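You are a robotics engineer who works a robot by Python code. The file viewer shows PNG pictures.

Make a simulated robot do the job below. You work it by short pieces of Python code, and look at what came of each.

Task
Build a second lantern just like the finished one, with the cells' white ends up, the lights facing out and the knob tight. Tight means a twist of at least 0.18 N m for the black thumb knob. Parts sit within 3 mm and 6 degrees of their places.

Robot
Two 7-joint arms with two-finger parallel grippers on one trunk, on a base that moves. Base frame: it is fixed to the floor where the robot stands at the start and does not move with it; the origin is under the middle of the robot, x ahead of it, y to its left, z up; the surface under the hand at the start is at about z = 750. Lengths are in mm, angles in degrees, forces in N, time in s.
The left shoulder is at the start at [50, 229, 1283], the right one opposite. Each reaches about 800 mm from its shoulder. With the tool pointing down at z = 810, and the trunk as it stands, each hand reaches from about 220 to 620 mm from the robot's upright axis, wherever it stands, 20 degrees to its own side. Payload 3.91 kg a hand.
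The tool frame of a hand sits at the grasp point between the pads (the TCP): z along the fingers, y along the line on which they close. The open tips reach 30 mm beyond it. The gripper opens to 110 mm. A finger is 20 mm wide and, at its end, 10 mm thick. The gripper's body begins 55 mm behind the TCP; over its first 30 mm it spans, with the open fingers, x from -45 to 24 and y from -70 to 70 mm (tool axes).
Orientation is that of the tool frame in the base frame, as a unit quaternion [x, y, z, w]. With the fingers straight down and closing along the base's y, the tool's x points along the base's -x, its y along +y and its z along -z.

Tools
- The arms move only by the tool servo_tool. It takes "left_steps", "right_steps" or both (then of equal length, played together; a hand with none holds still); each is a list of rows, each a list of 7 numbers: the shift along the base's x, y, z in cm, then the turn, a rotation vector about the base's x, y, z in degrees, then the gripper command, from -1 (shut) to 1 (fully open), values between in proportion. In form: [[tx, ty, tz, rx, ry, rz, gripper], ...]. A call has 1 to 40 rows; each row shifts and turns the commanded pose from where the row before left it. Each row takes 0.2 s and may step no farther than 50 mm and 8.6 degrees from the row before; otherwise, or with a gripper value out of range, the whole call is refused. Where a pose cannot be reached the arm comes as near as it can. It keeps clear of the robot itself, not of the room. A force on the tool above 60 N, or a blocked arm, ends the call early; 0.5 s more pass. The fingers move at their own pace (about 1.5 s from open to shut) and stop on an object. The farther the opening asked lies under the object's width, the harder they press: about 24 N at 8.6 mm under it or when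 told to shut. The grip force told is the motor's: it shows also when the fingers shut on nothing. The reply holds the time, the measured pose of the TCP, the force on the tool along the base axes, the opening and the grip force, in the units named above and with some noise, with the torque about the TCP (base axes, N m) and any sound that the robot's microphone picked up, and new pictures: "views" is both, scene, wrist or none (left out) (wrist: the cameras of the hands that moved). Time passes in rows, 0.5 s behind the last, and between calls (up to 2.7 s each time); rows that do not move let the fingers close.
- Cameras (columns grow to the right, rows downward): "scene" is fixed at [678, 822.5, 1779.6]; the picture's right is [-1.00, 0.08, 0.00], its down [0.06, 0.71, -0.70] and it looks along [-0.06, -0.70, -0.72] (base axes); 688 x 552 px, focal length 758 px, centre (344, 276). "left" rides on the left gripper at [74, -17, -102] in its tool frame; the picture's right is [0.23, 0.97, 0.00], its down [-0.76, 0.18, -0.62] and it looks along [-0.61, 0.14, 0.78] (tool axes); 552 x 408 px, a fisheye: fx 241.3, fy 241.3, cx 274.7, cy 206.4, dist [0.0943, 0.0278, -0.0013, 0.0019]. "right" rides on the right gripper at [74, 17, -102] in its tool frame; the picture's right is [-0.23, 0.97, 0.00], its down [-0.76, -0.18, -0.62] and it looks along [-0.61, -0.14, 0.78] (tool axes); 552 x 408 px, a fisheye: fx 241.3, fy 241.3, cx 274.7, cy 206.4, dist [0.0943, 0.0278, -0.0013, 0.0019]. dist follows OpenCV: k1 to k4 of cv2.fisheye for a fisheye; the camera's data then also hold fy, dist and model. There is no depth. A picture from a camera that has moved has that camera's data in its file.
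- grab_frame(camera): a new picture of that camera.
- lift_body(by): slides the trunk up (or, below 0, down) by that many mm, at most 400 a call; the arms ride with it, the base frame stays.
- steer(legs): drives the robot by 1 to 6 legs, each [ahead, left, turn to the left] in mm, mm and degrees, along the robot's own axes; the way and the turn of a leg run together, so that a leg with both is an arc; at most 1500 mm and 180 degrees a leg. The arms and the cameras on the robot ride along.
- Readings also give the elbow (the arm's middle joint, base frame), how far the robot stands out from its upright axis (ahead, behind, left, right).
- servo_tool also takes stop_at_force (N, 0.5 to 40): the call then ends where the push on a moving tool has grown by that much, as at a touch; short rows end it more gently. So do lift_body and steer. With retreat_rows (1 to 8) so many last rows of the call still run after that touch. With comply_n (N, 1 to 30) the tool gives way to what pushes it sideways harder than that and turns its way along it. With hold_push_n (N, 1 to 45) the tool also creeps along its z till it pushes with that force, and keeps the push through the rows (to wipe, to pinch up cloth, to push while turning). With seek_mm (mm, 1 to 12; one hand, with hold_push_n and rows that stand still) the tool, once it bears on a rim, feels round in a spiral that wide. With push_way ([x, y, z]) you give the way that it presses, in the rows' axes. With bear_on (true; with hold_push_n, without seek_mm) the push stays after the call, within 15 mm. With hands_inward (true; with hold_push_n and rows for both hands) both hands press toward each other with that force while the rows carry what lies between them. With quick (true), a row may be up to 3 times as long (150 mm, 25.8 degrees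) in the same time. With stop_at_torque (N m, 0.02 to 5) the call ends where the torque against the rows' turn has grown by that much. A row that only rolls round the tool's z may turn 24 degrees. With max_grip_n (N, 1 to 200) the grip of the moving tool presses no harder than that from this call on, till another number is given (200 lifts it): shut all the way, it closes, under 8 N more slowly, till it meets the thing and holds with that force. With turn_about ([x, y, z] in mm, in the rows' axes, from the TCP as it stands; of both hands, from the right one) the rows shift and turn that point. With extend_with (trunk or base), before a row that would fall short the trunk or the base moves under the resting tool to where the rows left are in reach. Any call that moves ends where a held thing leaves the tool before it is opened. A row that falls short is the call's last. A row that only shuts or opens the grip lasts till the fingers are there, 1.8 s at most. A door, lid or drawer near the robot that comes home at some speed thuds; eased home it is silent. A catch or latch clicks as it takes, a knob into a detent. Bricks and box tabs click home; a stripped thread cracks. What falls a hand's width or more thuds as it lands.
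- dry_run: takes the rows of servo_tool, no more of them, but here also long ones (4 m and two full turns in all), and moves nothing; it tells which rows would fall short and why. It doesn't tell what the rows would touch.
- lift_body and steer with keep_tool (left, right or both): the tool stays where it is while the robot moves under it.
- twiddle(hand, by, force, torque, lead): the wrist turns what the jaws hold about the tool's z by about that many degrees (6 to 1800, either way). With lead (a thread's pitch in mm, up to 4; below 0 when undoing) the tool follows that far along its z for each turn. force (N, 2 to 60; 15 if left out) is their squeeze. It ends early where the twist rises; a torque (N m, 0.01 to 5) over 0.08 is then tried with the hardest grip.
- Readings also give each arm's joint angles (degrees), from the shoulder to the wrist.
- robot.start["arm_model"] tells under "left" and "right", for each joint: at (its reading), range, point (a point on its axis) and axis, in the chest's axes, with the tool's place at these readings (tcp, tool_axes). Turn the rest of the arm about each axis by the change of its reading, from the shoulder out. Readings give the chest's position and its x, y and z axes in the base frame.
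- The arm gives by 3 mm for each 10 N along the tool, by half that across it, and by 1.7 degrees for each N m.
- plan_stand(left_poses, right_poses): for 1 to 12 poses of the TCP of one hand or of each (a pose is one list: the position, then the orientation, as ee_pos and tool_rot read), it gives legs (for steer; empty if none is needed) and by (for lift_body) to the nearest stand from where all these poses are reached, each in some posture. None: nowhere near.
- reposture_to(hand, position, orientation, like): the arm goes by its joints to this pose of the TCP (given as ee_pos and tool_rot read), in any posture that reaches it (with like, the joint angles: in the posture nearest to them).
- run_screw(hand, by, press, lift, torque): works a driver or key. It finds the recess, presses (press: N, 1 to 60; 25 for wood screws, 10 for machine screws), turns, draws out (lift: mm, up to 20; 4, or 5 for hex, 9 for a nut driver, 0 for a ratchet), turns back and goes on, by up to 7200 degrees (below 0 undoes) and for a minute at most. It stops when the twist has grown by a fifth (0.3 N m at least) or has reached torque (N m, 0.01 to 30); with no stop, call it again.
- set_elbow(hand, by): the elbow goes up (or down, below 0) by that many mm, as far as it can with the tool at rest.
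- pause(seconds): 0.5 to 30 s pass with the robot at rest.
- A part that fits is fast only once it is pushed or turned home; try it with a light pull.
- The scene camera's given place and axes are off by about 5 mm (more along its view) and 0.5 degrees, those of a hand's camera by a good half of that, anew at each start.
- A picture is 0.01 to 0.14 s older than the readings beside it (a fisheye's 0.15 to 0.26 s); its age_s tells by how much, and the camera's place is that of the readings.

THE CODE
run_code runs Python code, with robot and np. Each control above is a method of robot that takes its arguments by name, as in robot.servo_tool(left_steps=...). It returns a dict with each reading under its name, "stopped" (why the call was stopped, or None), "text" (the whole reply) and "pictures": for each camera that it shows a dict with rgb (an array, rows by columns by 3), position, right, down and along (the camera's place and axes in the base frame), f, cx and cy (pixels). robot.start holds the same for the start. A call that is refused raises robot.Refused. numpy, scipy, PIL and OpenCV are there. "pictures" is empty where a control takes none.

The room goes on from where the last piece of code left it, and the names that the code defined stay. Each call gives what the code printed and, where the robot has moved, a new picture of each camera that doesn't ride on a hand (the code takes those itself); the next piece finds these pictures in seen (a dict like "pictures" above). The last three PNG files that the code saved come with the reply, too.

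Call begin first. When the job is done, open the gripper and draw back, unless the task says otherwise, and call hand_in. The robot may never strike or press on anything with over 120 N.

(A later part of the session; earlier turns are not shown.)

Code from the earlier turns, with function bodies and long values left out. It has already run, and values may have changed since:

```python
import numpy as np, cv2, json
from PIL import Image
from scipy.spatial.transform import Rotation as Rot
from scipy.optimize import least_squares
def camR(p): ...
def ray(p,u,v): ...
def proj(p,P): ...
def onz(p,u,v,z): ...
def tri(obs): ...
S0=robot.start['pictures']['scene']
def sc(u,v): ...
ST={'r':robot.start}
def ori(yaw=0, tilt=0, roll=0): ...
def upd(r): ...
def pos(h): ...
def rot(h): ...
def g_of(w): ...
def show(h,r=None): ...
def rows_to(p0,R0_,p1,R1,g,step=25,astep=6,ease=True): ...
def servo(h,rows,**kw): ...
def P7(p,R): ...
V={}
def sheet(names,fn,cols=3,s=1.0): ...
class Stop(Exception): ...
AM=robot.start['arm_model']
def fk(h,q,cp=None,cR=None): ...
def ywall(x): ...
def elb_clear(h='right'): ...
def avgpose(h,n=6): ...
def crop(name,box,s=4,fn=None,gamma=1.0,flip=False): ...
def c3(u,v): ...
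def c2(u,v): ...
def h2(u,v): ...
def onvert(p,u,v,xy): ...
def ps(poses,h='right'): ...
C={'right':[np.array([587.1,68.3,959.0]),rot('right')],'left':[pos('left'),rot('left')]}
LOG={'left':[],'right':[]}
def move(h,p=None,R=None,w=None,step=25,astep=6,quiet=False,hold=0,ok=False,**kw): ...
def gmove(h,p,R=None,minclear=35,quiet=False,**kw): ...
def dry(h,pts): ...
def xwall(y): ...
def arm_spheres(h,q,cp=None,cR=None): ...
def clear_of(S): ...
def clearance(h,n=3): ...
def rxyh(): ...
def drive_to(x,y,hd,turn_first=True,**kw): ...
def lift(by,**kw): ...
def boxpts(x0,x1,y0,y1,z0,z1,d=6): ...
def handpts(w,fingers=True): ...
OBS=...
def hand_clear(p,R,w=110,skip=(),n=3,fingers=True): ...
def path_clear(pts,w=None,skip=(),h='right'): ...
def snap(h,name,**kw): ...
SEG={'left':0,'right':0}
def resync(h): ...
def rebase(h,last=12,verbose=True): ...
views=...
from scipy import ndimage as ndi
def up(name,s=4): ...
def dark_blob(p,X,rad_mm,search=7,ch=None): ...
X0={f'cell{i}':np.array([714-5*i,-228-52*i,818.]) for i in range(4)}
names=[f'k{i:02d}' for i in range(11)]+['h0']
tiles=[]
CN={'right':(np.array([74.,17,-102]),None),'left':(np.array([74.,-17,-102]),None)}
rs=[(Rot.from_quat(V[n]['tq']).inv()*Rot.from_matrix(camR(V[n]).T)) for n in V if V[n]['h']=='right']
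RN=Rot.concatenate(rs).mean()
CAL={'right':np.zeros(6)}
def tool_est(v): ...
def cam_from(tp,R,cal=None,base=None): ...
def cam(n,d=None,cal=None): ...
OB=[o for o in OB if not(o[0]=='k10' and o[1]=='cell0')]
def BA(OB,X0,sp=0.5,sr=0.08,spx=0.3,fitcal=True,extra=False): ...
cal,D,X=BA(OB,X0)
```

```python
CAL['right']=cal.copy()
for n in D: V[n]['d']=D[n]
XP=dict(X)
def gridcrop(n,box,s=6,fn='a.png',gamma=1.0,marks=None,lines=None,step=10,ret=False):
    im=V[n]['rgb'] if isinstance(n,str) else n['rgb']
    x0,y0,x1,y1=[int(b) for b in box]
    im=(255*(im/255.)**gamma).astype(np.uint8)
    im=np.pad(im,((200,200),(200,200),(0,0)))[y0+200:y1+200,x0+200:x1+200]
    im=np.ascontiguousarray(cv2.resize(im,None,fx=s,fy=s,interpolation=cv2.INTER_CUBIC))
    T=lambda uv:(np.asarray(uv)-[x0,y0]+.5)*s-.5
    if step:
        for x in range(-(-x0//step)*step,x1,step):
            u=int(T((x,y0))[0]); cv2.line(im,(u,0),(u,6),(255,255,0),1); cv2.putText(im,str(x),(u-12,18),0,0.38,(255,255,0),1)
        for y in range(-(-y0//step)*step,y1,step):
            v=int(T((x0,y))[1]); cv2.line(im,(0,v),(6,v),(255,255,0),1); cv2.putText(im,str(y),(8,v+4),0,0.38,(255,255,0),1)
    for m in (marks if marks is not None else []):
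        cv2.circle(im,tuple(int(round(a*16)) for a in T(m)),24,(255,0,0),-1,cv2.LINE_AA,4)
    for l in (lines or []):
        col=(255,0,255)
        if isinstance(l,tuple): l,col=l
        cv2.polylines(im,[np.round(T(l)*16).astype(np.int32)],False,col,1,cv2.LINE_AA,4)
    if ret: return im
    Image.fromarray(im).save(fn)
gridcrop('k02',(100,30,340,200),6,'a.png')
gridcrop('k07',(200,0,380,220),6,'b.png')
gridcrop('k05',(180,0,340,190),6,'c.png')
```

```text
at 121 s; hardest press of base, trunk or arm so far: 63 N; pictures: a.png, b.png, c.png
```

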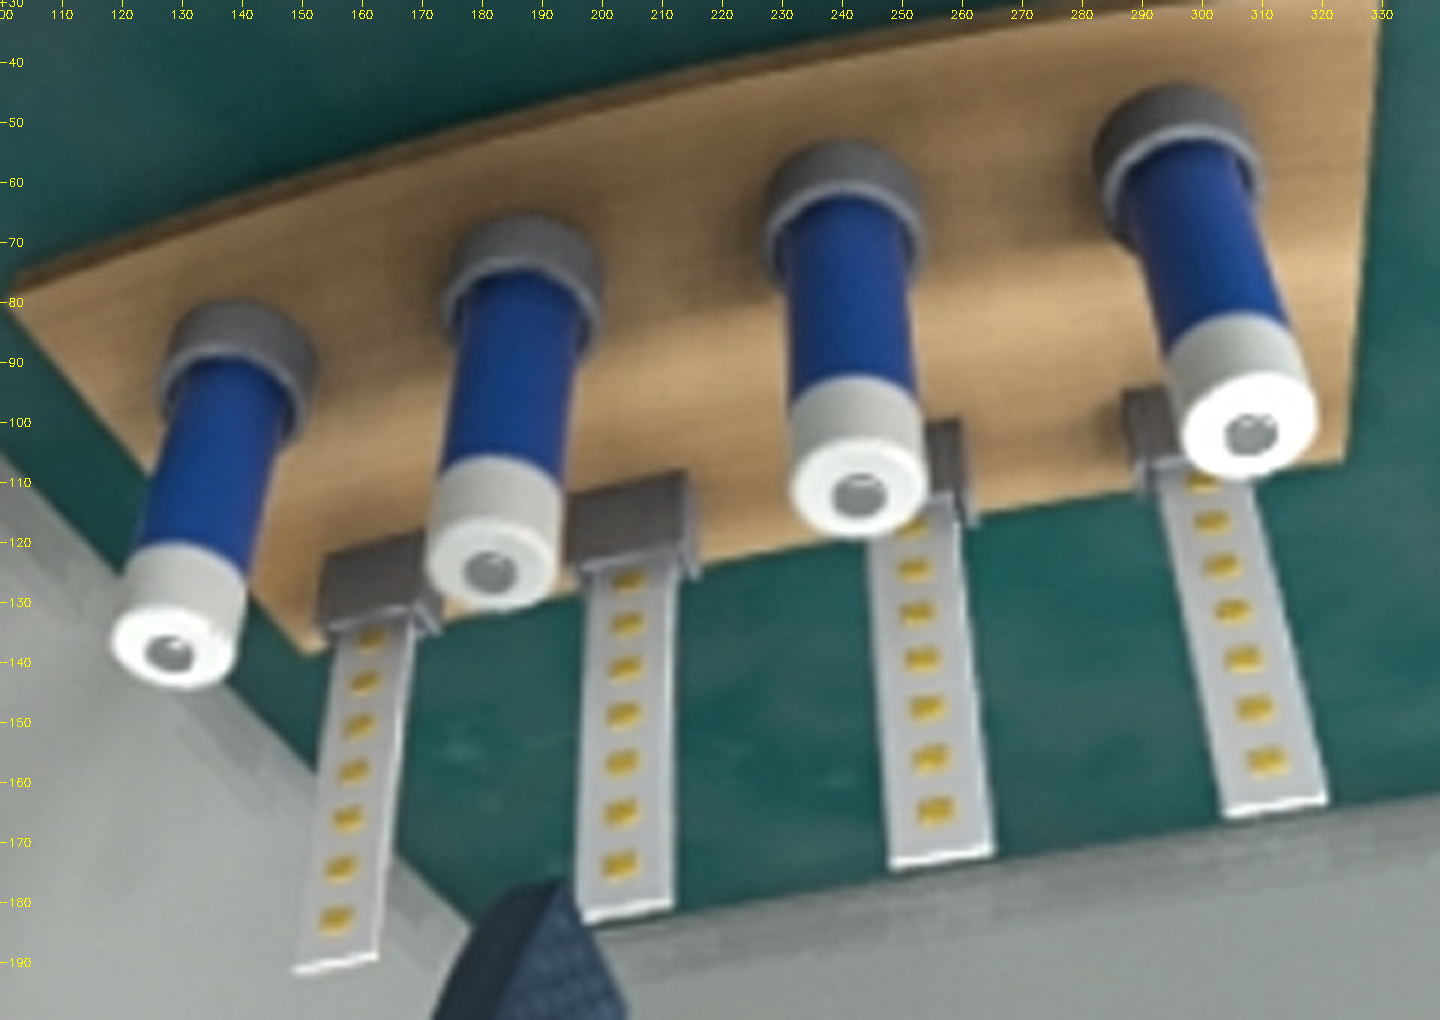

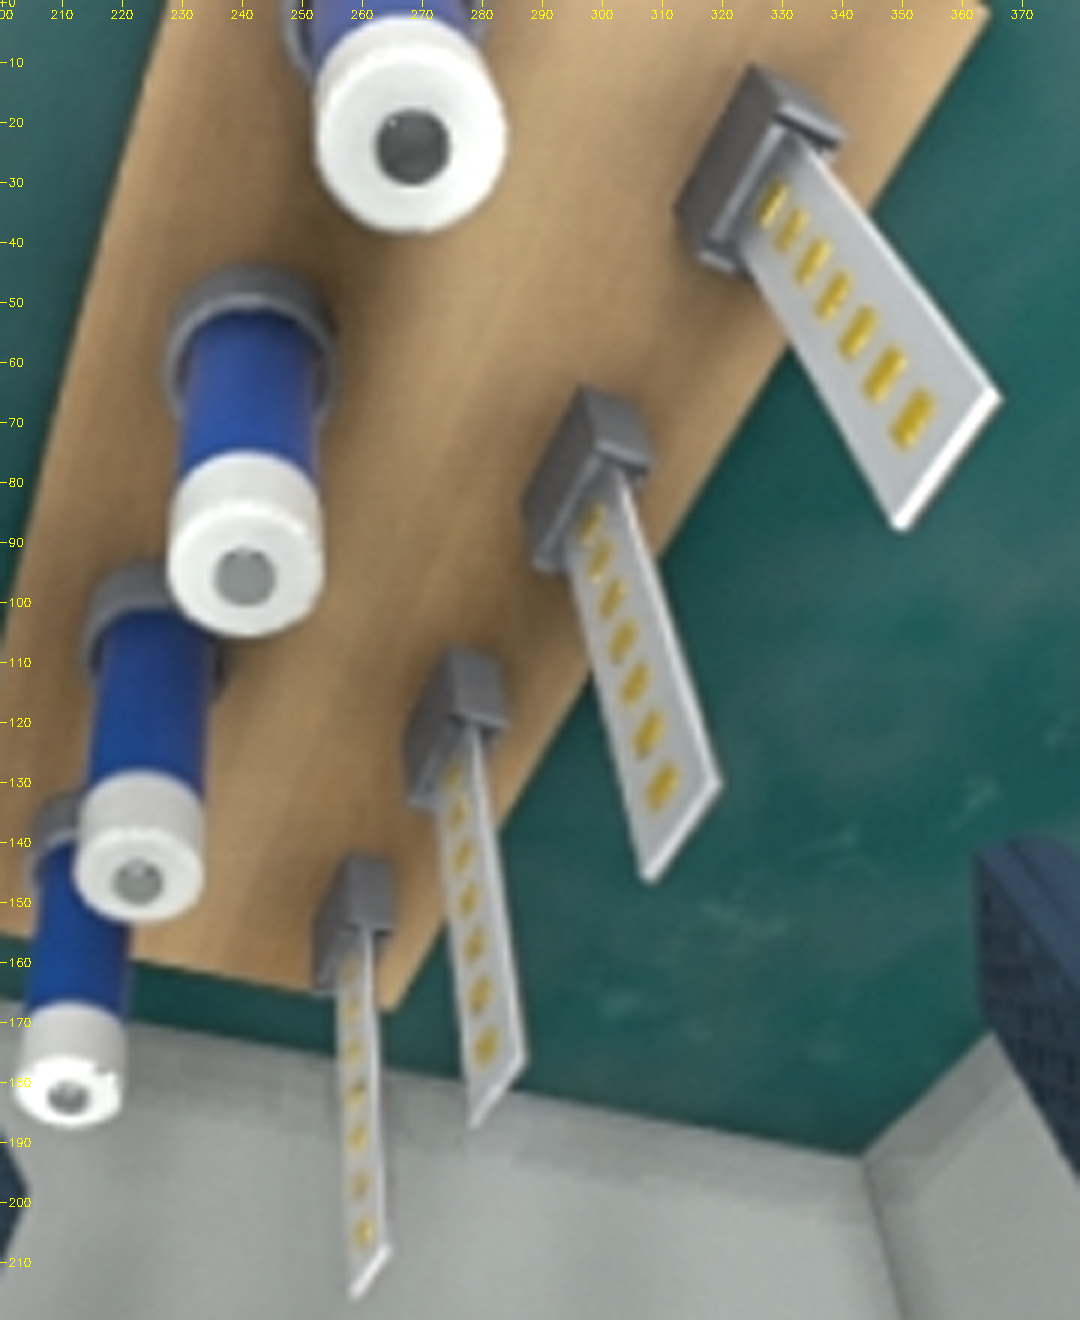

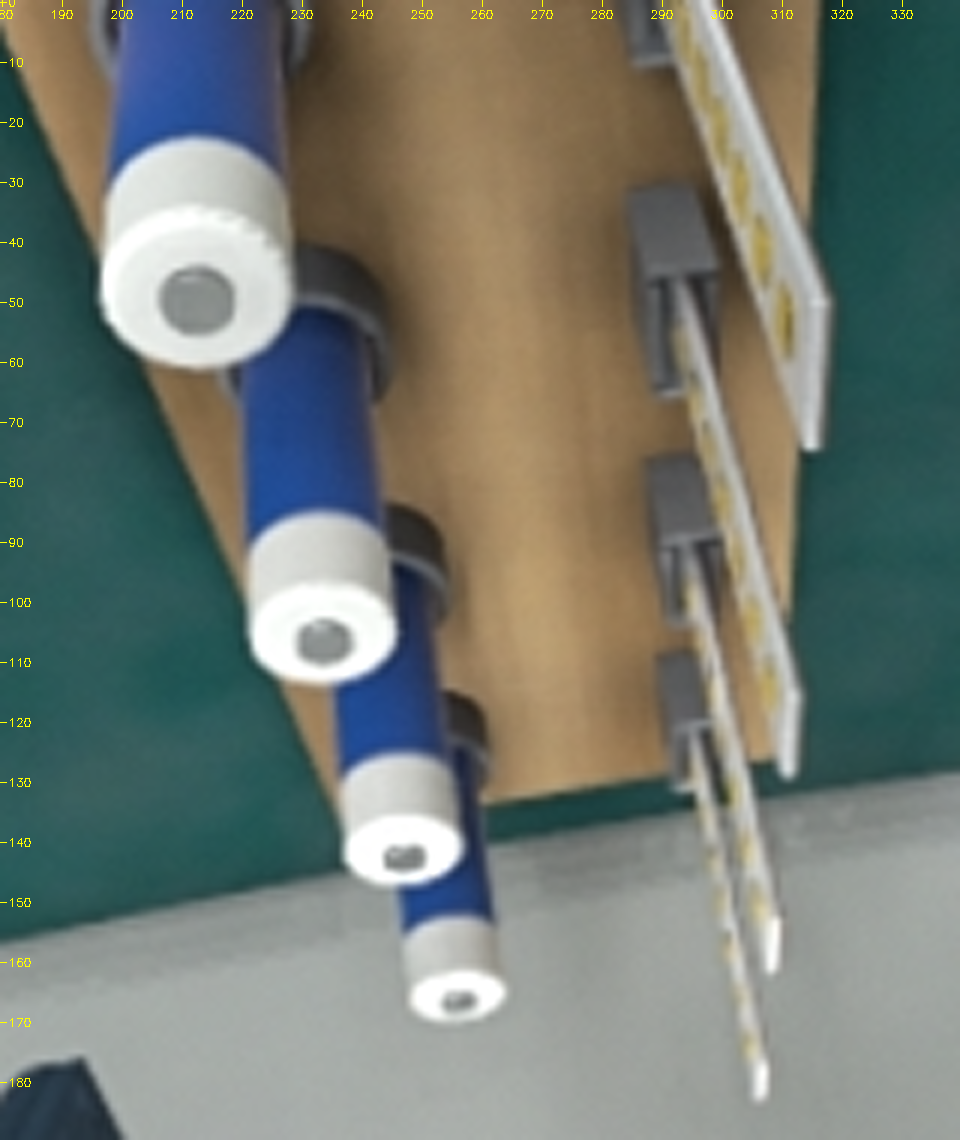

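```python
def px(box,s): return lambda u,v:(box[0]+(u+.5)/s-.5,box[1]+(v+.5)/s-.5)
A=px((100,30),6);B=px((200,0),6);Cc=px((180,0),6)
k2,k7,k5=cam('k02'),cam('k07'),cam('k05')
def T(*o):
    X,e=tri(o); return X,float(np.abs(e).max())
print('s0 +y',T((k2,*A(1327,801)),(k7,*B(995,396)),(k5,*Cc(820,300))))
print('s0 -y',T((k2,*A(1224,813)),(k7,*B(899,527)),(k5,*Cc(812,449))))
print('s1 +y',T((k2,*A(995,852)),(k7,*B(717,780)),(k5,*Cc(793,692))))
print('s1 -y',T((k2,*A(891,865)),(k7,*B(648,881)),(k5,*Cc(787,778))))
print('s3 +y',T((k2,*A(378,957)),(k7,*B(387,1247)),(k5,*Cc(761,1064))))
print('s3 -y',T((k2,*A(293,970)),(k7,*B(354,1296)),(k5,*Cc(759,1099))))
print('led top s0',T((k2,*A(1266,760)),(k7,*B(913,420))))
print('led 2 s0',T((k2,*A(1254,708)),(k7,*B(883,376))))
print('led 7 s0',T((k2,*A(1203,479)),(k7,*B(771,205))))
print('board corner',T((k2,*A(1343,461)),(k7,*B(988,12))), T((k2,*A(307,656)),(k7,*B(393,1010))))
print('socket2 top corners',T((k2,*A(692,555)),(k7,*B(457,712))))
print('room corner',T((k7,*B(862,1157)),(cam('k06'),502,98),(cam('k09'),66,153),(cam('k05'),405,121)))
for n,uv in [('k07',B(0,1003)),('k07',B(500,1092)),('k05',Cc(0,940)),('k05',Cc(960,772)),('k04',(87,230)),('k07',B(993,1032)),('h0',h2(900,480)),('h0',h2(400,453))]: print(n,onz(cam(n),*uv,750))
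```

```text
s0 +y (array([ 764.4 , -225.8 ,  847.31]), 0.3)
s0 -y (array([ 762.96, -241.8 ,  847.1 ]), 0.4)
s1 +y (array([ 759.56, -277.14,  847.57]), 0.3)
s1 -y (array([ 758.1 , -293.64,  847.47]), 0.3)
s3 +y (array([ 749.93, -380.62,  847.69]), 0.2)
s3 -y (array([ 748.61, -397.33,  847.43]), 0.2)
led top s0 (array([ 762.93, -233.81,  838.96]), 0.1)
led 2 s0 (array([ 762.77, -233.93,  829.06]), 0.2)
led 7 s0 (array([ 762.81, -233.85,  778.85]), 0.5)
board corner (array([ 787.49, -204.22,  757.62]), 0.2) (array([ 768.08, -421.48,  758.43]), 0.1)
socket2 top corners (array([ 749.44, -323.32,  780.88]), 0.2)
room corner (array([ 920.5 , -464.11,  748.56]), 0.9)
k07 [ 681.91 -445.97  750.  ]
k07 [ 806.39 -455.25  750.  ]
k05 [ 569.54 -432.98  750.  ]
k05 [ 814.15 -454.5   750.  ]
k04 [ 314.82 -413.9   750.  ]
k07 [ 923.64 -402.85  750.  ]
h0 [985.95 406.7  750.  ]
h0 [ 941.23 -147.1   750.  ]
at 121 s; hardest press of base, trunk or arm so far: 63 N; pictures: none, as the robot has not moved
```

```python
def ywall(x): return -413-0.086*(x-315)
def xwall(y): return 919+0.075*(y+464)
RU=np.array([np.cos(np.radians(-5.1)),np.sin(np.radians(-5.1)),0]); RV=np.array([-RU[1],RU[0],0])
CELL=[XP[f'cell{i}'].copy() for i in range(4)]
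STRIP=[np.array([763.6,-233.8,847.4])-RV*52*i for i in range(4)]; print(STRIP)
for i in range(4):
    OBS[f'cell{i}']=(*CELL[i][:2],10,822); OBS[f'strip{i}']=(*STRIP[i][:2],8.5,848)
OBS['lid']=(505.6,-281.3,52,778)
def ob(n,uv): return (cam(n),*uv)
print('hub',T(ob('h0',h2(533,411)),ob('k03',(505,17)),ob('k02',(433,123)),ob('k08',(450,187))))
print('post apex',T(ob('k00',h2(1062,411)),ob('f3',c3(1200,428)),ob('f2',h2(203,365)),ob('f1',h2(228,471))))
print('knob',T(ob('k00',h2(1061,349)),ob('f3',c3(1014,585)),ob('f2',h2(293,260)),ob('f0',h2(400,476))))
views=[((800,-70,850),ori(60,5)),((825,-50,835),ori(20,0)),((835,-55,835),ori(75,5)),((815,-20,860),ori(85,25)),((815,20,860),ori(80,15)),((765,35,860),ori(45,15)),((745,85,860),ori(5,10))]
print(path_clear(views)); print(dry('right',views))
```

```text
[array([ 763.6, -233.8,  847.4]), array([ 758.98, -285.59,  847.4 ]), array([ 754.35, -337.39,  847.4 ]), array([ 749.73, -389.18,  847.4 ])]
hub (array([845.13, -44.  , 770.84]), 4.8)
post apex (array([834.95, 102.65, 849.46]), 1.6)
knob (array([864.88, 208.26, 758.84]), 0.8)
[('hub', 34.0), ('hub', 22.1), ('hub', 19.4), ('hub', 25.4), ('hub', 42.9), ('hub', 41.4), ('fin', 12.4)]
every row is in reach
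at 121 s; hardest press of base, trunk or arm so far: 63 N; pictures: scene
```

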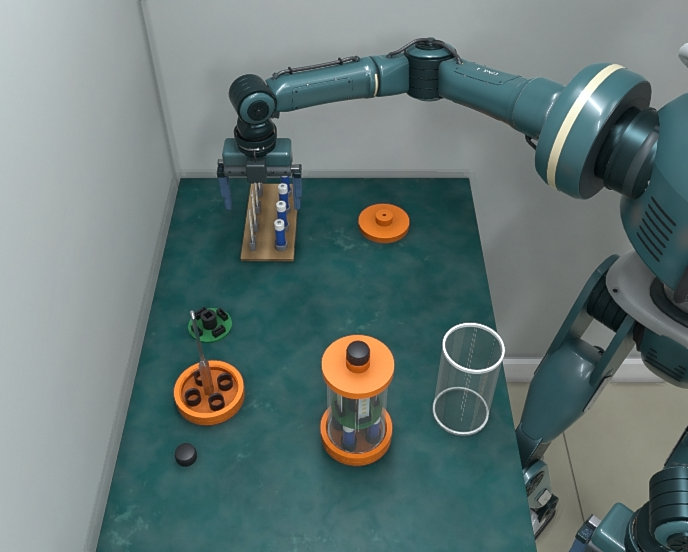

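```python
def setbase(x,y):
    OBS['rod']=(x,y,4,964); OBS['post']=(x,y,9,854); OBS['base']=(x,y,58,780)
setbase(835,102.6); OBS['hub']=(838,-48,44,787); OBS['knob']=(865,208,16,768)
views=[((780,-100,890),ori(70,0)),((800,-70,850),ori(60,5)),((825,-50,840),ori(20,0)),((835,-55,840),ori(75,5)),((815,-20,860),ori(85,25)),((825,25,850),ori(80,15)),((775,40,850),ori(45,15)),((760,70,860),ori(20,5))]
pc=path_clear(views); print(pc)
assert min(v for _,v in pc)>18
for i,(p,R) in enumerate(views):
    gmove('right',p,R); snap('right',f'm{i}')
sheet([f'm{i}' for i in range(8)],'a.png',cols=3)
```

```text
[('strip0', 49.4), ('hub', 33.4), ('hub', 24.5), ('hub', 23.9), ('hub', 26.6), ('hub', 38.8), ('hub', 31.4), ('hub', 33.7)]
right t 123.6 pos [782.1, -99.1, 890.9] ytr [70.05  0.1   0.35] F [0.5, -0.8, 0.1] M [-0.02, 0.0, 0.0] w 110.0 gf 0.1 elb [521.7, -212.9, 1180.8] q [-50.3, 96.9, 27.9, 73.0, 101.8, -69.8, -43.0] stop None
   elbow clear 163 err [2.1  0.9  0.9  0.22 0.29 0.05] clr [('back', 116), ('side', 160), ('rod', 188)]
right t 125.6 pos [801.4, -68.8, 849.5] ytr [59.8   5.29 -0.  ] F [-0.3, -0.3, 0.3] M [0.05, 0.0, -0.01] w 110.0 gf 0.1 elb [550.2, -163.2, 1202.9] q [-61.0, 108.8, 19.1, 67.0, 123.6, -51.8, -39.7] stop None
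   elbow clear 215 err [ 1.4   1.2  -0.5   0.25 -0.15 -0.2 ] clr [('back', 107), ('rod', 152), ('strip0', 192)]
right t 127.9 pos [819.3, -54.1, 844.3] ytr [29.54  1.7   0.14] F [-0.6, 0.0, 0.0] M [0.01, 0.0, -0.02] w 110.0 gf 0.1 elb [576.7, -93.2, 1216.5] q [-65.9, 125.0, 2.3, 59.4, 151.6, -47.6, -20.2] stop None
   err [-5.7 -4.1  4.3] [ 0.84 -1.48  9.54]
time_s: 127.9
left_ee_pos: [346.2, 532.0, 954.5]
left_tool_rot: [-0.358, 0.934, -0.001, 0.0]
left_ft_force: [-0.2, -0.1, 0.2]
left_moment: [0.02, 0.0, -0.01]
left_grip_width: 110.1
left_grasp_force: 0.1
left_joint angles: [69.3, 33.0, -66.5, 99.9, -105.5, 104.2, -118.6]
left_elbow: [63.6, 611.2, 1076.7]
right_ee_pos: [819.3, -54.1, 844.3]
right_tool_rot: [-0.255, 0.967, 0.005, 0.014]
right_ft_force: [-0.6, 0.0, 0.0]
right_moment: [0.01, 0.0, -0.02]
right_grip_width: 110.0
right_grasp_force: 0.1
right_joint angles: [-65.9, 125.0, 2.3, 59.4, 151.6, -47.6, -20.2]
right_elbow: [576.7, -93.2, 1216.5]
right hand out of reach, approached as far as the arm can: row 7 (row 7: joint 1 at its end (1 is at the shoulder); short by 4.0 mm and 5.0 degrees)
right joints allow a turn about the tool's z of: [190.0, -150.0]
trunk travel left (down, up): [-385.0, 118.0]
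robot x, y, heading: [87.9, 122.0, 41.8]
stands out: [509.0, 295.0, 452.0, 688.0]
chest position: [92.6, 121.9, 1164.0]
chest axes: [[0.7447, 0.6674, -0.0002], [-0.6674, 0.7447, -0.0001], [0.0001, 0.0002, 1.0]]
hardest press of base, trunk or arm so far: 63 N
stops so far: 4
Traceback (most recent call last):
  File "code31", line 9, in <module>
    gmove('right',p,R); snap('right',f'm{i}')
    ~~~~~^^^^^^^^^^^^^
  File "code14", line 31, in gmove
    move(h,p0+(p-p0)*f,Rot.from_rotvec(rv*f)*R0_,quiet=True,**kw)
    ~~~~^^^^^^^^^^^^^^^^^^^^^^^^^^^^^^^^^^^^^^^^^^^^^^^^^^^^^^^^^
  File "code14", line 21, in move
    if bad and not r['stopped'] and not ok: print(r['text']); raise Stop('fell short')
                                                              ^^^^^^^^^^^^^^^^^^^^^^^^
Stop: fell short
at 128 s; hardest press of base, trunk or arm so far: 63 N; pictures: scene
```

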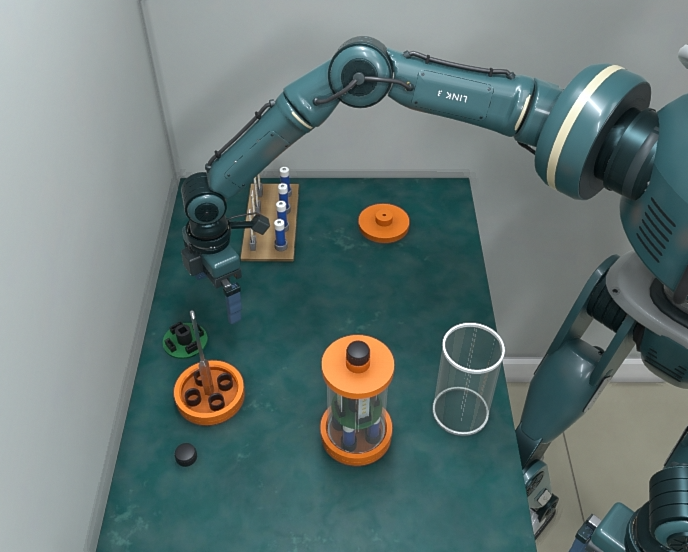

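```python
resync('right')
snap('right','m2')
sheet(['k10','m0','m1','m2'],'a.png',cols=2,s=1.5)
S1=seen['scene']
Image.fromarray(np.hstack([S0['rgb'][250:480,140:300],S1['rgb'][250:480,140:300]])).resize((1280,920),Image.BICUBIC).save('b.png')
print(onz(S0,210,325,752),onz(S1,185,340,752))
```

```text
[841.77 -74.72 752.  ] [884.   -43.69 752.  ]
at 129 s; hardest press of base, trunk or arm so far: 63 N; pictures: scene, a.png, b.png
```

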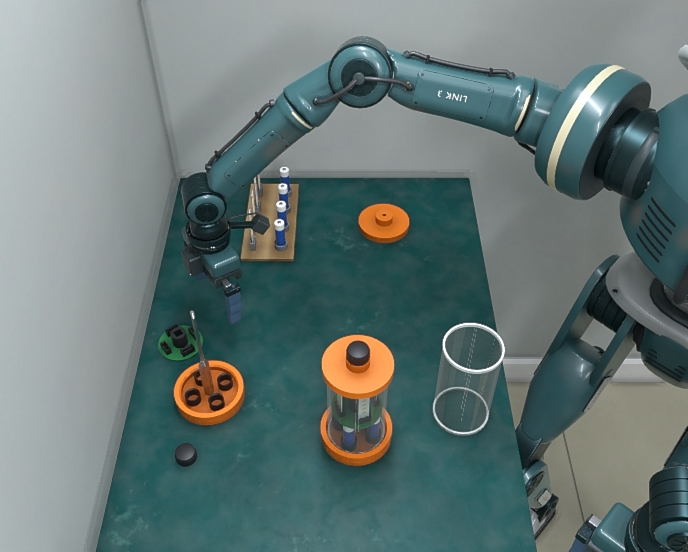

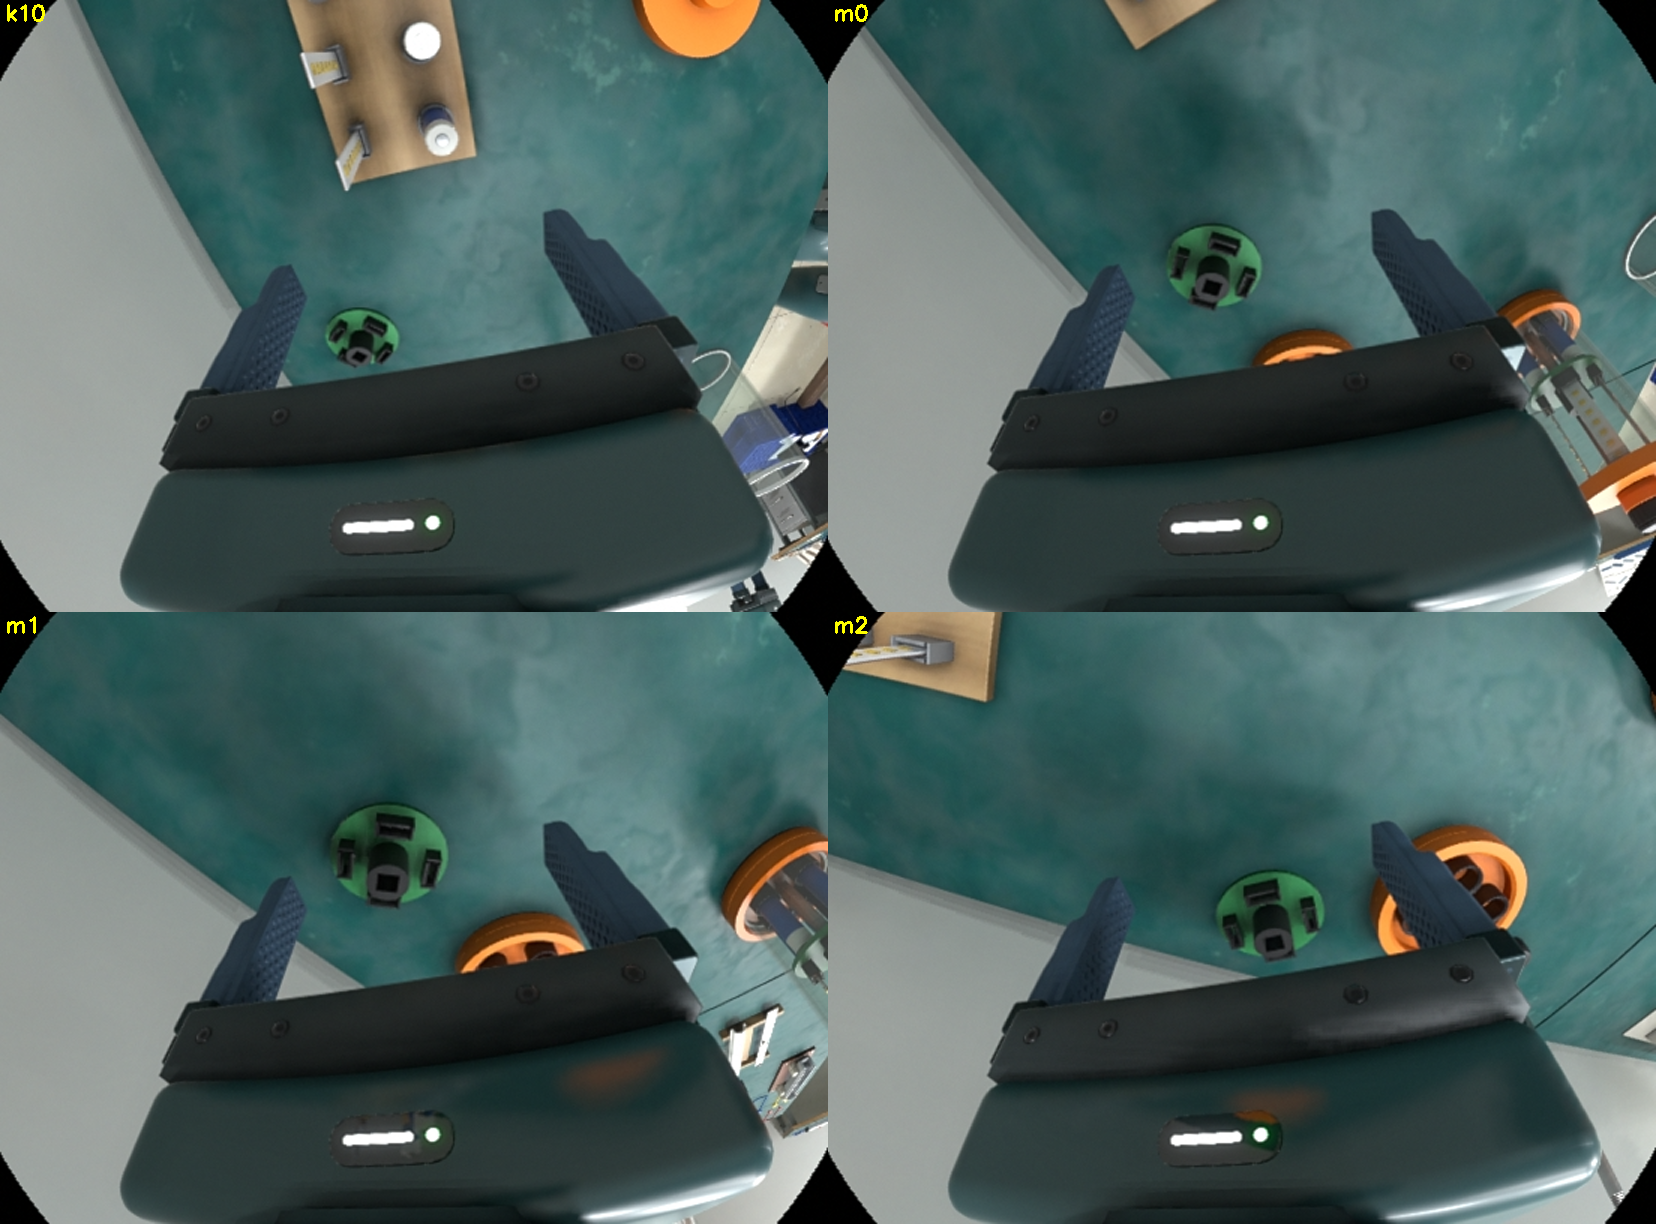

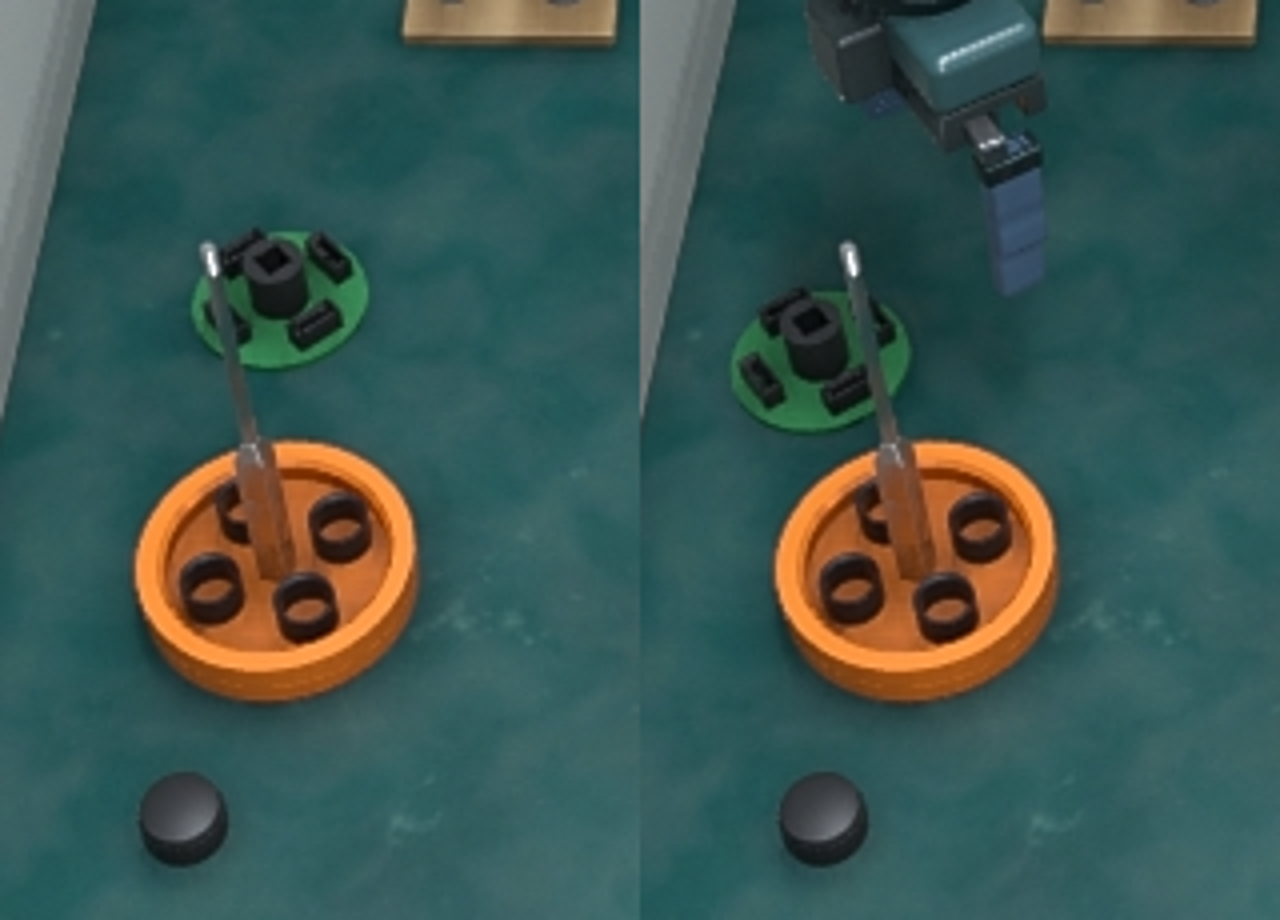

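```python
def scene(): return robot.grab_frame(camera='scene')['pictures']['scene']
def green_c(S):
    im=S['rgb'].astype(int); m=(im[...,1]>im[...,2]+25)&(im[...,1]>im[...,0]+35); m[:, 300:]=False
    yy,xx=np.nonzero(m); return xx.mean(),yy.mean(),len(xx)
for i in range(3):
    upd(robot.pause(seconds=1.5)); print(green_c(scene()))
print(green_c(S0))
r=upd(robot.set_elbow(hand='right',by=-80)); show('right'); print(clearance('right'))
r=upd(robot.set_elbow(hand='right',by=-70)); show('right'); print(clearance('right'))
```

```text
(np.float64(177.49408983451536), np.float64(347.8108747044917), 423)
(np.float64(177.4750593824228), np.float64(347.8764845605701), 421)
(np.float64(177.3357314148681), np.float64(347.7386091127098), 417)
(np.float64(212.33962264150944), np.float64(329.14622641509436), 424)
right t 133.5 pos [819.1, -54.3, 844.2] ytr [29.54  1.7   0.14] F [-0.5, 0.4, 0.1] M [0.0, -0.03, -0.03] w 110.0 gf 0.1 elb [576.7, -93.2, 1216.5] q [-65.9, 124.9, 2.3, 59.4, 151.6, -47.6, -20.2] stop None
[('back', 86), ('rod', 125), ('post', 189)]
right t 134.0 pos [819.1, -54.3, 844.2] ytr [29.54  1.7   0.14] F [-0.5, -0.9, -0.6] M [-0.01, 0.01, -0.02] w 110.0 gf 0.0 elb [576.7, -93.2, 1216.5] q [-65.9, 124.9, 2.3, 59.4, 151.6, -47.6, -20.2] stop None
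[('back', 86), ('rod', 125), ('post', 189)]
at 134 s; hardest press of base, trunk or arm so far: 63 N; pictures: scene
```

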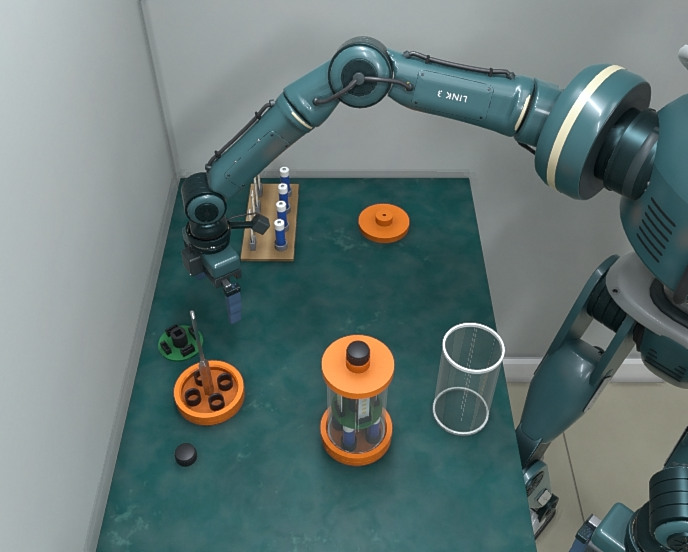

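```python
print(r['text'][-700:])
OBS['hub']=(892,-18,44,787)
move('right',(770,-80,920),ori(55,10),ok=True)
r=upd(robot.set_elbow(hand='right',by=-80)); show('right'); print(clearance('right')); print(r['text'][-600:])
```

```text
ow: [63.9, 608.6, 1076.4]
right_ee_pos: [819.1, -54.3, 844.2]
right_tool_rot: [-0.255, 0.967, 0.005, 0.014]
right_ft_force: [-0.5, -0.9, -0.6]
right_moment: [-0.01, 0.01, -0.02]
right_grip_width: 110.0
right_grasp_force: 0.0
right_joint angles: [-65.9, 124.9, 2.3, 59.4, 151.6, -47.6, -20.2]
right_elbow: [576.7, -93.2, 1216.5]
right hand out of reach, approached as far as the arm can: row 1
trunk travel left (down, up): [-385.0, 118.0]
robot x, y, heading: [87.9, 122.0, 41.8]
stands out: [508.0, 295.0, 452.0, 688.0]
chest position: [92.5, 121.7, 1164.0]
chest axes: [[0.7447, 0.6674, 0.0], [-0.6674, 0.7447, 0.0], [0.0, 0.0, 1.0]]
hardest press of base, trunk or arm so far: 63 N
stops so far: 4
right t 135.7 pos [768.4, -81.1, 920.4] ytr [55.24  9.95 -0.03] F [1.1, 0.6, -0.3] M [0.04, 0.03, 0.02] w 110.0 gf 0.0 elb [512.8, -199.2, 1268.0] q [-17.4, 113.3, -22.9, 83.7, 129.6, -46.9, -35.7] stop None
   err [-1.6 -1.1  0.4] [-0.06  0.    0.24]
right t 137.2 pos [768.3, -80.6, 920.5] ytr [55.08  9.69 -0.01] F [0.6, -1.1, 0.1] M [0.02, 0.02, 0.02] w 110.0 gf 0.1 elb [493.1, -241.8, 1193.1] q [15.3, 97.0, -34.0, 83.8, 103.6, -63.5, -25.5] stop None
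[('side', 131), ('back', 147), ('rod', 215)]
8.3, -80.6, 920.5]
right_tool_rot: [-0.461, 0.884, 0.039, 0.075]
right_ft_force: [0.6, -1.1, 0.1]
right_moment: [0.02, 0.02, 0.02]
right_grip_width: 110.0
right_grasp_force: 0.1
right_joint angles: [15.3, 97.0, -34.0, 83.8, 103.6, -63.5, -25.5]
right_elbow: [493.1, -241.8, 1193.1]
trunk travel left (down, up): [-385.0, 118.0]
robot x, y, heading: [87.9, 122.0, 41.8]
stands out: [509.0, 295.0, 452.0, 676.0]
chest position: [91.6, 122.3, 1164.0]
chest axes: [[0.7447, 0.6674, 0.0001], [-0.6674, 0.7447, -0.0001], [-0.0001, 0.0, 1.0]]
hardest press of base, trunk or arm so far: 63 N
stops so far: 4
at 137 s; hardest press of base, trunk or arm so far: 63 N; pictures: scene
```

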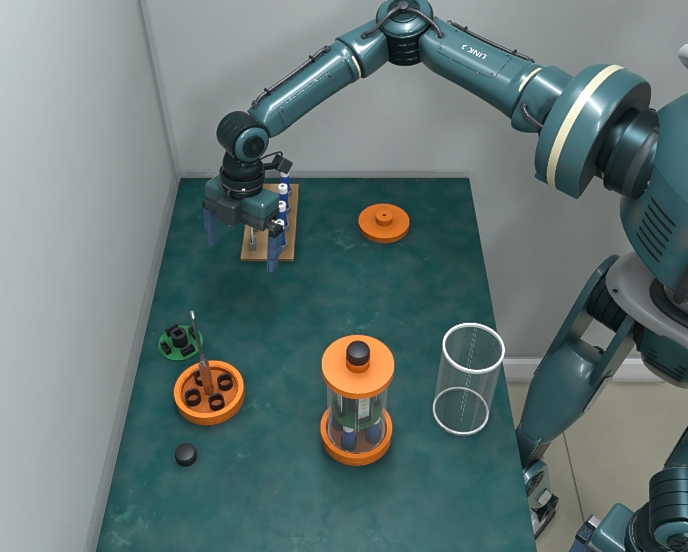

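```python
def elbow(by,h='right'):
    r=upd(robot.set_elbow(hand=h,by=by))
    if r['stopped']: show(h); raise Stop(r['stopped'])
    print('elbow',r[h+'_elbow'],r[h+'_joint angles'],clearance(h))
elbow(-80); elbow(-60)
C['right']=[np.array([768.4,-80.8,920.4]),ori(55.15,9.85)]; LOG['right'].clear(); SEG['right']+=1
views=[((815,-10,870),ori(85,30)),((825,35,840),ori(80,25)),((785,50,835),ori(45,25)),((765,70,850),ori(20,10))]
pc=path_clear(views); print(pc); print(dry('right',views))
```

```text
elbow [489.5, -248.6, 1140.6] [130.6, 95.5, -136.5, 83.8, 91.1, -74.6, -24.0] [('side', 122), ('back', 148), ('rod', 216)]
elbow [483.1, -248.2, 1139.1] [131.1, 95.6, -136.5, 83.9, 91.0, -75.0, -24.0] [('side', 122), ('back', 147), ('rod', 215)]
[('hub', 52.0), ('hub', 21.6), ('hub', 18.7), ('hub', 32.7)]
every row is in reach
at 142 s; hardest press of base, trunk or arm so far: 63 N; pictures: scene
```

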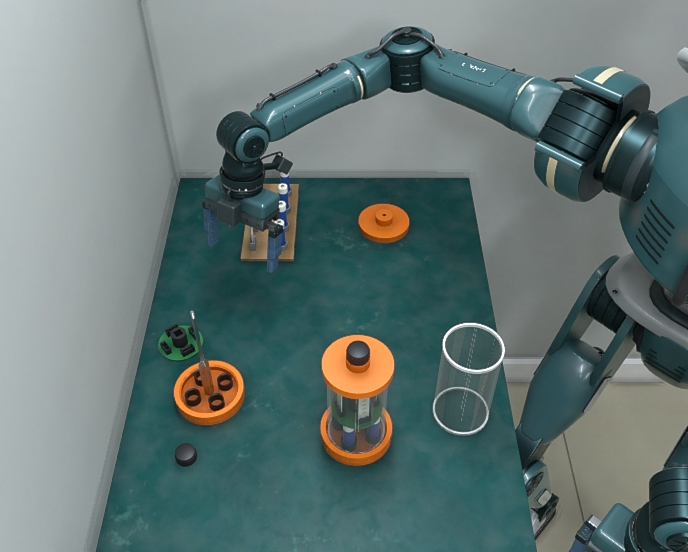

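```python
RNG={h:np.array(AM[h]['range']) for h in AM}
def ik(h,p,R,q0,ez=None,cp=None,cR=None,wq=0.002):
    q0=np.array(q0,float)
    def f(q):
        a,b,pt,_=fk(h,q,cp,cR)
        return np.r_[a-p,(b*R.inv()).as_rotvec(degrees=True)*3,(q-q0)*wq,[] if ez is None else [(pt[3][2]-ez)*0.05]]
    s=least_squares(f,np.clip(q0,RNG[h][:,0]+1.01,RNG[h][:,1]-1.01),bounds=(RNG[h][:,0]+1,RNG[h][:,1]-1))
    return s.x,np.linalg.norm(f(s.x)[:6])
def jpath(h,q1,w=110):
    q0=np.array(ST['r'][h+'_joint angles']); 
    for t in np.linspace(0,1,9):
        q=q0+(q1-q0)*t; a,b,pt,_=fk(h,q); o=clear_of(arm_spheres(h,q))
        print(round(t,2),a,pt[3],min(o.items(),key=lambda t:t[1]),hand_clear(a,b,w,n=1))
pt_,Rt_=np.array([760,-60,960.]),ori(55,15)
q,e=ik('right',pt_,Rt_,[-10,55,25,85,55,-95,-30],ez=1040); print(q,e); jpath('right',q)
```

```text
[ -5.18  65.5   29.65  90.36  70.21 -98.22 -23.84] 1.9646652738469427e-05
0.0 [769.04 -79.51 919.84] [ 486.5  -247.18 1138.84] ('side', np.float64(122.57069327258642)) [('back', 100.6)]
0.12 [784.36 -66.18 959.79] [ 497.17 -238.35 1156.01] ('side', np.float64(132.31337339325103)) [('back', 90.8)]
0.25 [793.   -37.31 987.67] [ 510.77 -224.47 1162.63] ('back', np.float64(146.59608716028583)) [('back', 88.2)]
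0.38 [ 794.46   -3.19 1002.04] [ 523.75 -209.37 1157.33] ('back', np.float64(150.99527673710577)) [('back', 89.1)]
0.5 [ 790.39   25.37 1004.66] [ 532.49 -196.95 1140.9 ] ('back', np.float64(155.94438475886147)) [('rod', 84.1)]
0.62 [783.8   39.19 998.59] [ 533.88 -190.57 1116.12] ('back', np.float64(159.05287059382363)) [('rod', 66.5)]
0.75 [777.2   31.63 986.79] [ 525.67 -192.52 1087.38] ('back', np.float64(159.7098560438718)) [('rod', 72.9)]
0.88 [770.43  -1.2  972.33] [ 506.81 -203.66 1060.08] ('back', np.float64(160.41119906217284)) [('back', 109.3)]
1.0 [760. -60. 960.] [ 477.69 -223.29 1039.99] ('side', np.float64(145.7020386061605)) [('back', 114.0)]
at 142 s; hardest press of base, trunk or arm so far: 63 N; pictures: none, as the robot has not moved
```

```python
def repost(h,p,R,q):
    r=upd(robot.reposture_to(hand=h,position=[float(x) for x in p],orientation=[float(x) for x in R.as_quat()],like=[float(x) for x in q]))
    show(h); 
    if r['stopped']: resync(h); raise Stop(r['stopped'])
    C[h]=[np.array(p,float),R]; LOG[h].clear(); SEG[h]+=1; print(clearance(h))
repost('right',pt_,Rt_,q)
def keep_low(h='right'):
    q=ST['r'][h+'_joint angles']
    if q[1]>70 and q[1]<88 and elb_clear(h)>50: elbow(-40,h)
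_gmove=gmove
def gmove(h,p,R=None,minclear=35,quiet=False,maxseg=110,**kw):
    p=np.asarray(p,float); R=C[h][1] if R is None else R
    while True:
        p0,R0_=C[h]; d=np.linalg.norm(p-p0); rv=(R*R0_.inv()).as_rotvec(); a=np.degrees(np.linalg.norm(rv))
        c=elb_clear(h)
        s=max(25,min(maxseg,(c-minclear)*1.0))
        f=min(1,s/max(d,1e-6),(s/2.5)/max(a,1e-6))
        if f>0.85: f=1
        move(h,p0+(p-p0)*f,Rot.from_rotvec(rv*f)*R0_,quiet=True,**kw)
        c2=elb_clear(h)
        if c2<minclear and c2<c: show(h); raise Stop('elbow near wall %.0f'%c2)
        if clearance(h,1)[0][1]<20: show(h); raise Stop('arm near '+str(clearance(h)))
        if h=='right' and kw.get('tuck',True): keep_low(h)
        if f==1: break
    if not quiet: show(h); print('   err',LOG[h][-1], 'clr',clearance(h))
pc=path_clear(views); print(pc)
assert min(v for _,v in pc)>17
for i,(p,R) in enumerate(views):
    gmove('right',p,R); snap('right',f'n{i}')
sheet([f'n{i}' for i in range(4)],'a.png',cols=2,s=1.5)
```

```text
right t 146.9 pos [758.7, -60.6, 957.8] ytr [54.88 14.91  0.03] F [-1.1, 0.2, 0.6] M [0.01, -0.03, -0.01] w 110.0 gf 0.0 elb [478.5, -224.5, 1034.6] q [-4.3, 65.1, 29.5, 90.4, 69.6, -99.0, -23.9] stop None
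[('side', 147), ('back', 165), ('lid', 200)]
[('hub', 52.0), ('hub', 21.6), ('hub', 18.7), ('hub', 32.7)]
right t 148.7 pos [812.8, -10.1, 869.7] ytr [85.08 29.95 -0.11] F [0.2, 0.9, -1.0] M [0.02, -0.02, 0.03] w 110.0 gf 0.0 elb [510.8, -159.9, 1013.6] q [19.0, 56.9, 7.0, 60.7, 76.9, -86.4, -70.5] stop None
   err [-2.2  -0.1  -0.3  -0.06 -0.09  0.02] clr [('back', 92), ('strip0', 165), ('rod', 167)]
right t 150.5 pos [824.9, 35.4, 840.2] ytr [80.27 25.25  0.02] F [0.0, 0.2, 0.5] M [0.02, -0.01, 0.01] w 110.0 gf 0.0 elb [521.2, -127.8, 1004.4] q [26.7, 51.8, -1.6, 58.6, 68.0, -82.5, -62.2] stop None
   err [-0.1   0.4   0.2   0.25 -0.03  0.28] clr [('back', 91), ('rod', 104), ('post', 162)]
right t 152.8 pos [784.1, 49.5, 834.5] ytr [44.7  25.18 -0.11] F [-1.6, 0.2, 0.9] M [-0.03, -0.01, 0.02] w 110.0 gf 0.0 elb [470.9, -161.1, 966.5] q [6.8, 49.5, 7.2, 86.4, 52.5, -75.1, -10.5] stop None
   err [-0.9  -0.5  -0.5   0.05 -0.2  -0.35] clr [('rod', 107), ('fin', 135), ('lid', 146)]
right t 155.1 pos [765.4, 70.4, 850.0] ytr [20.12 10.02 -0.03] F [-0.2, 0.5, 0.0] M [0.0, -0.03, -0.04] w 110.0 gf 0.2 elb [500.1, -115.2, 971.9] q [20.6, 46.2, -2.3, 85.2, 42.3, -96.1, 19.1] stop None
   err [ 0.4   0.4   0.   -0.02 -0.02  0.11] clr [('rod', 80), ('fin', 102), ('finknob', 125)]
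at 156 s; hardest press of base, trunk or arm so far: 63 N; pictures: scene, a.png
```

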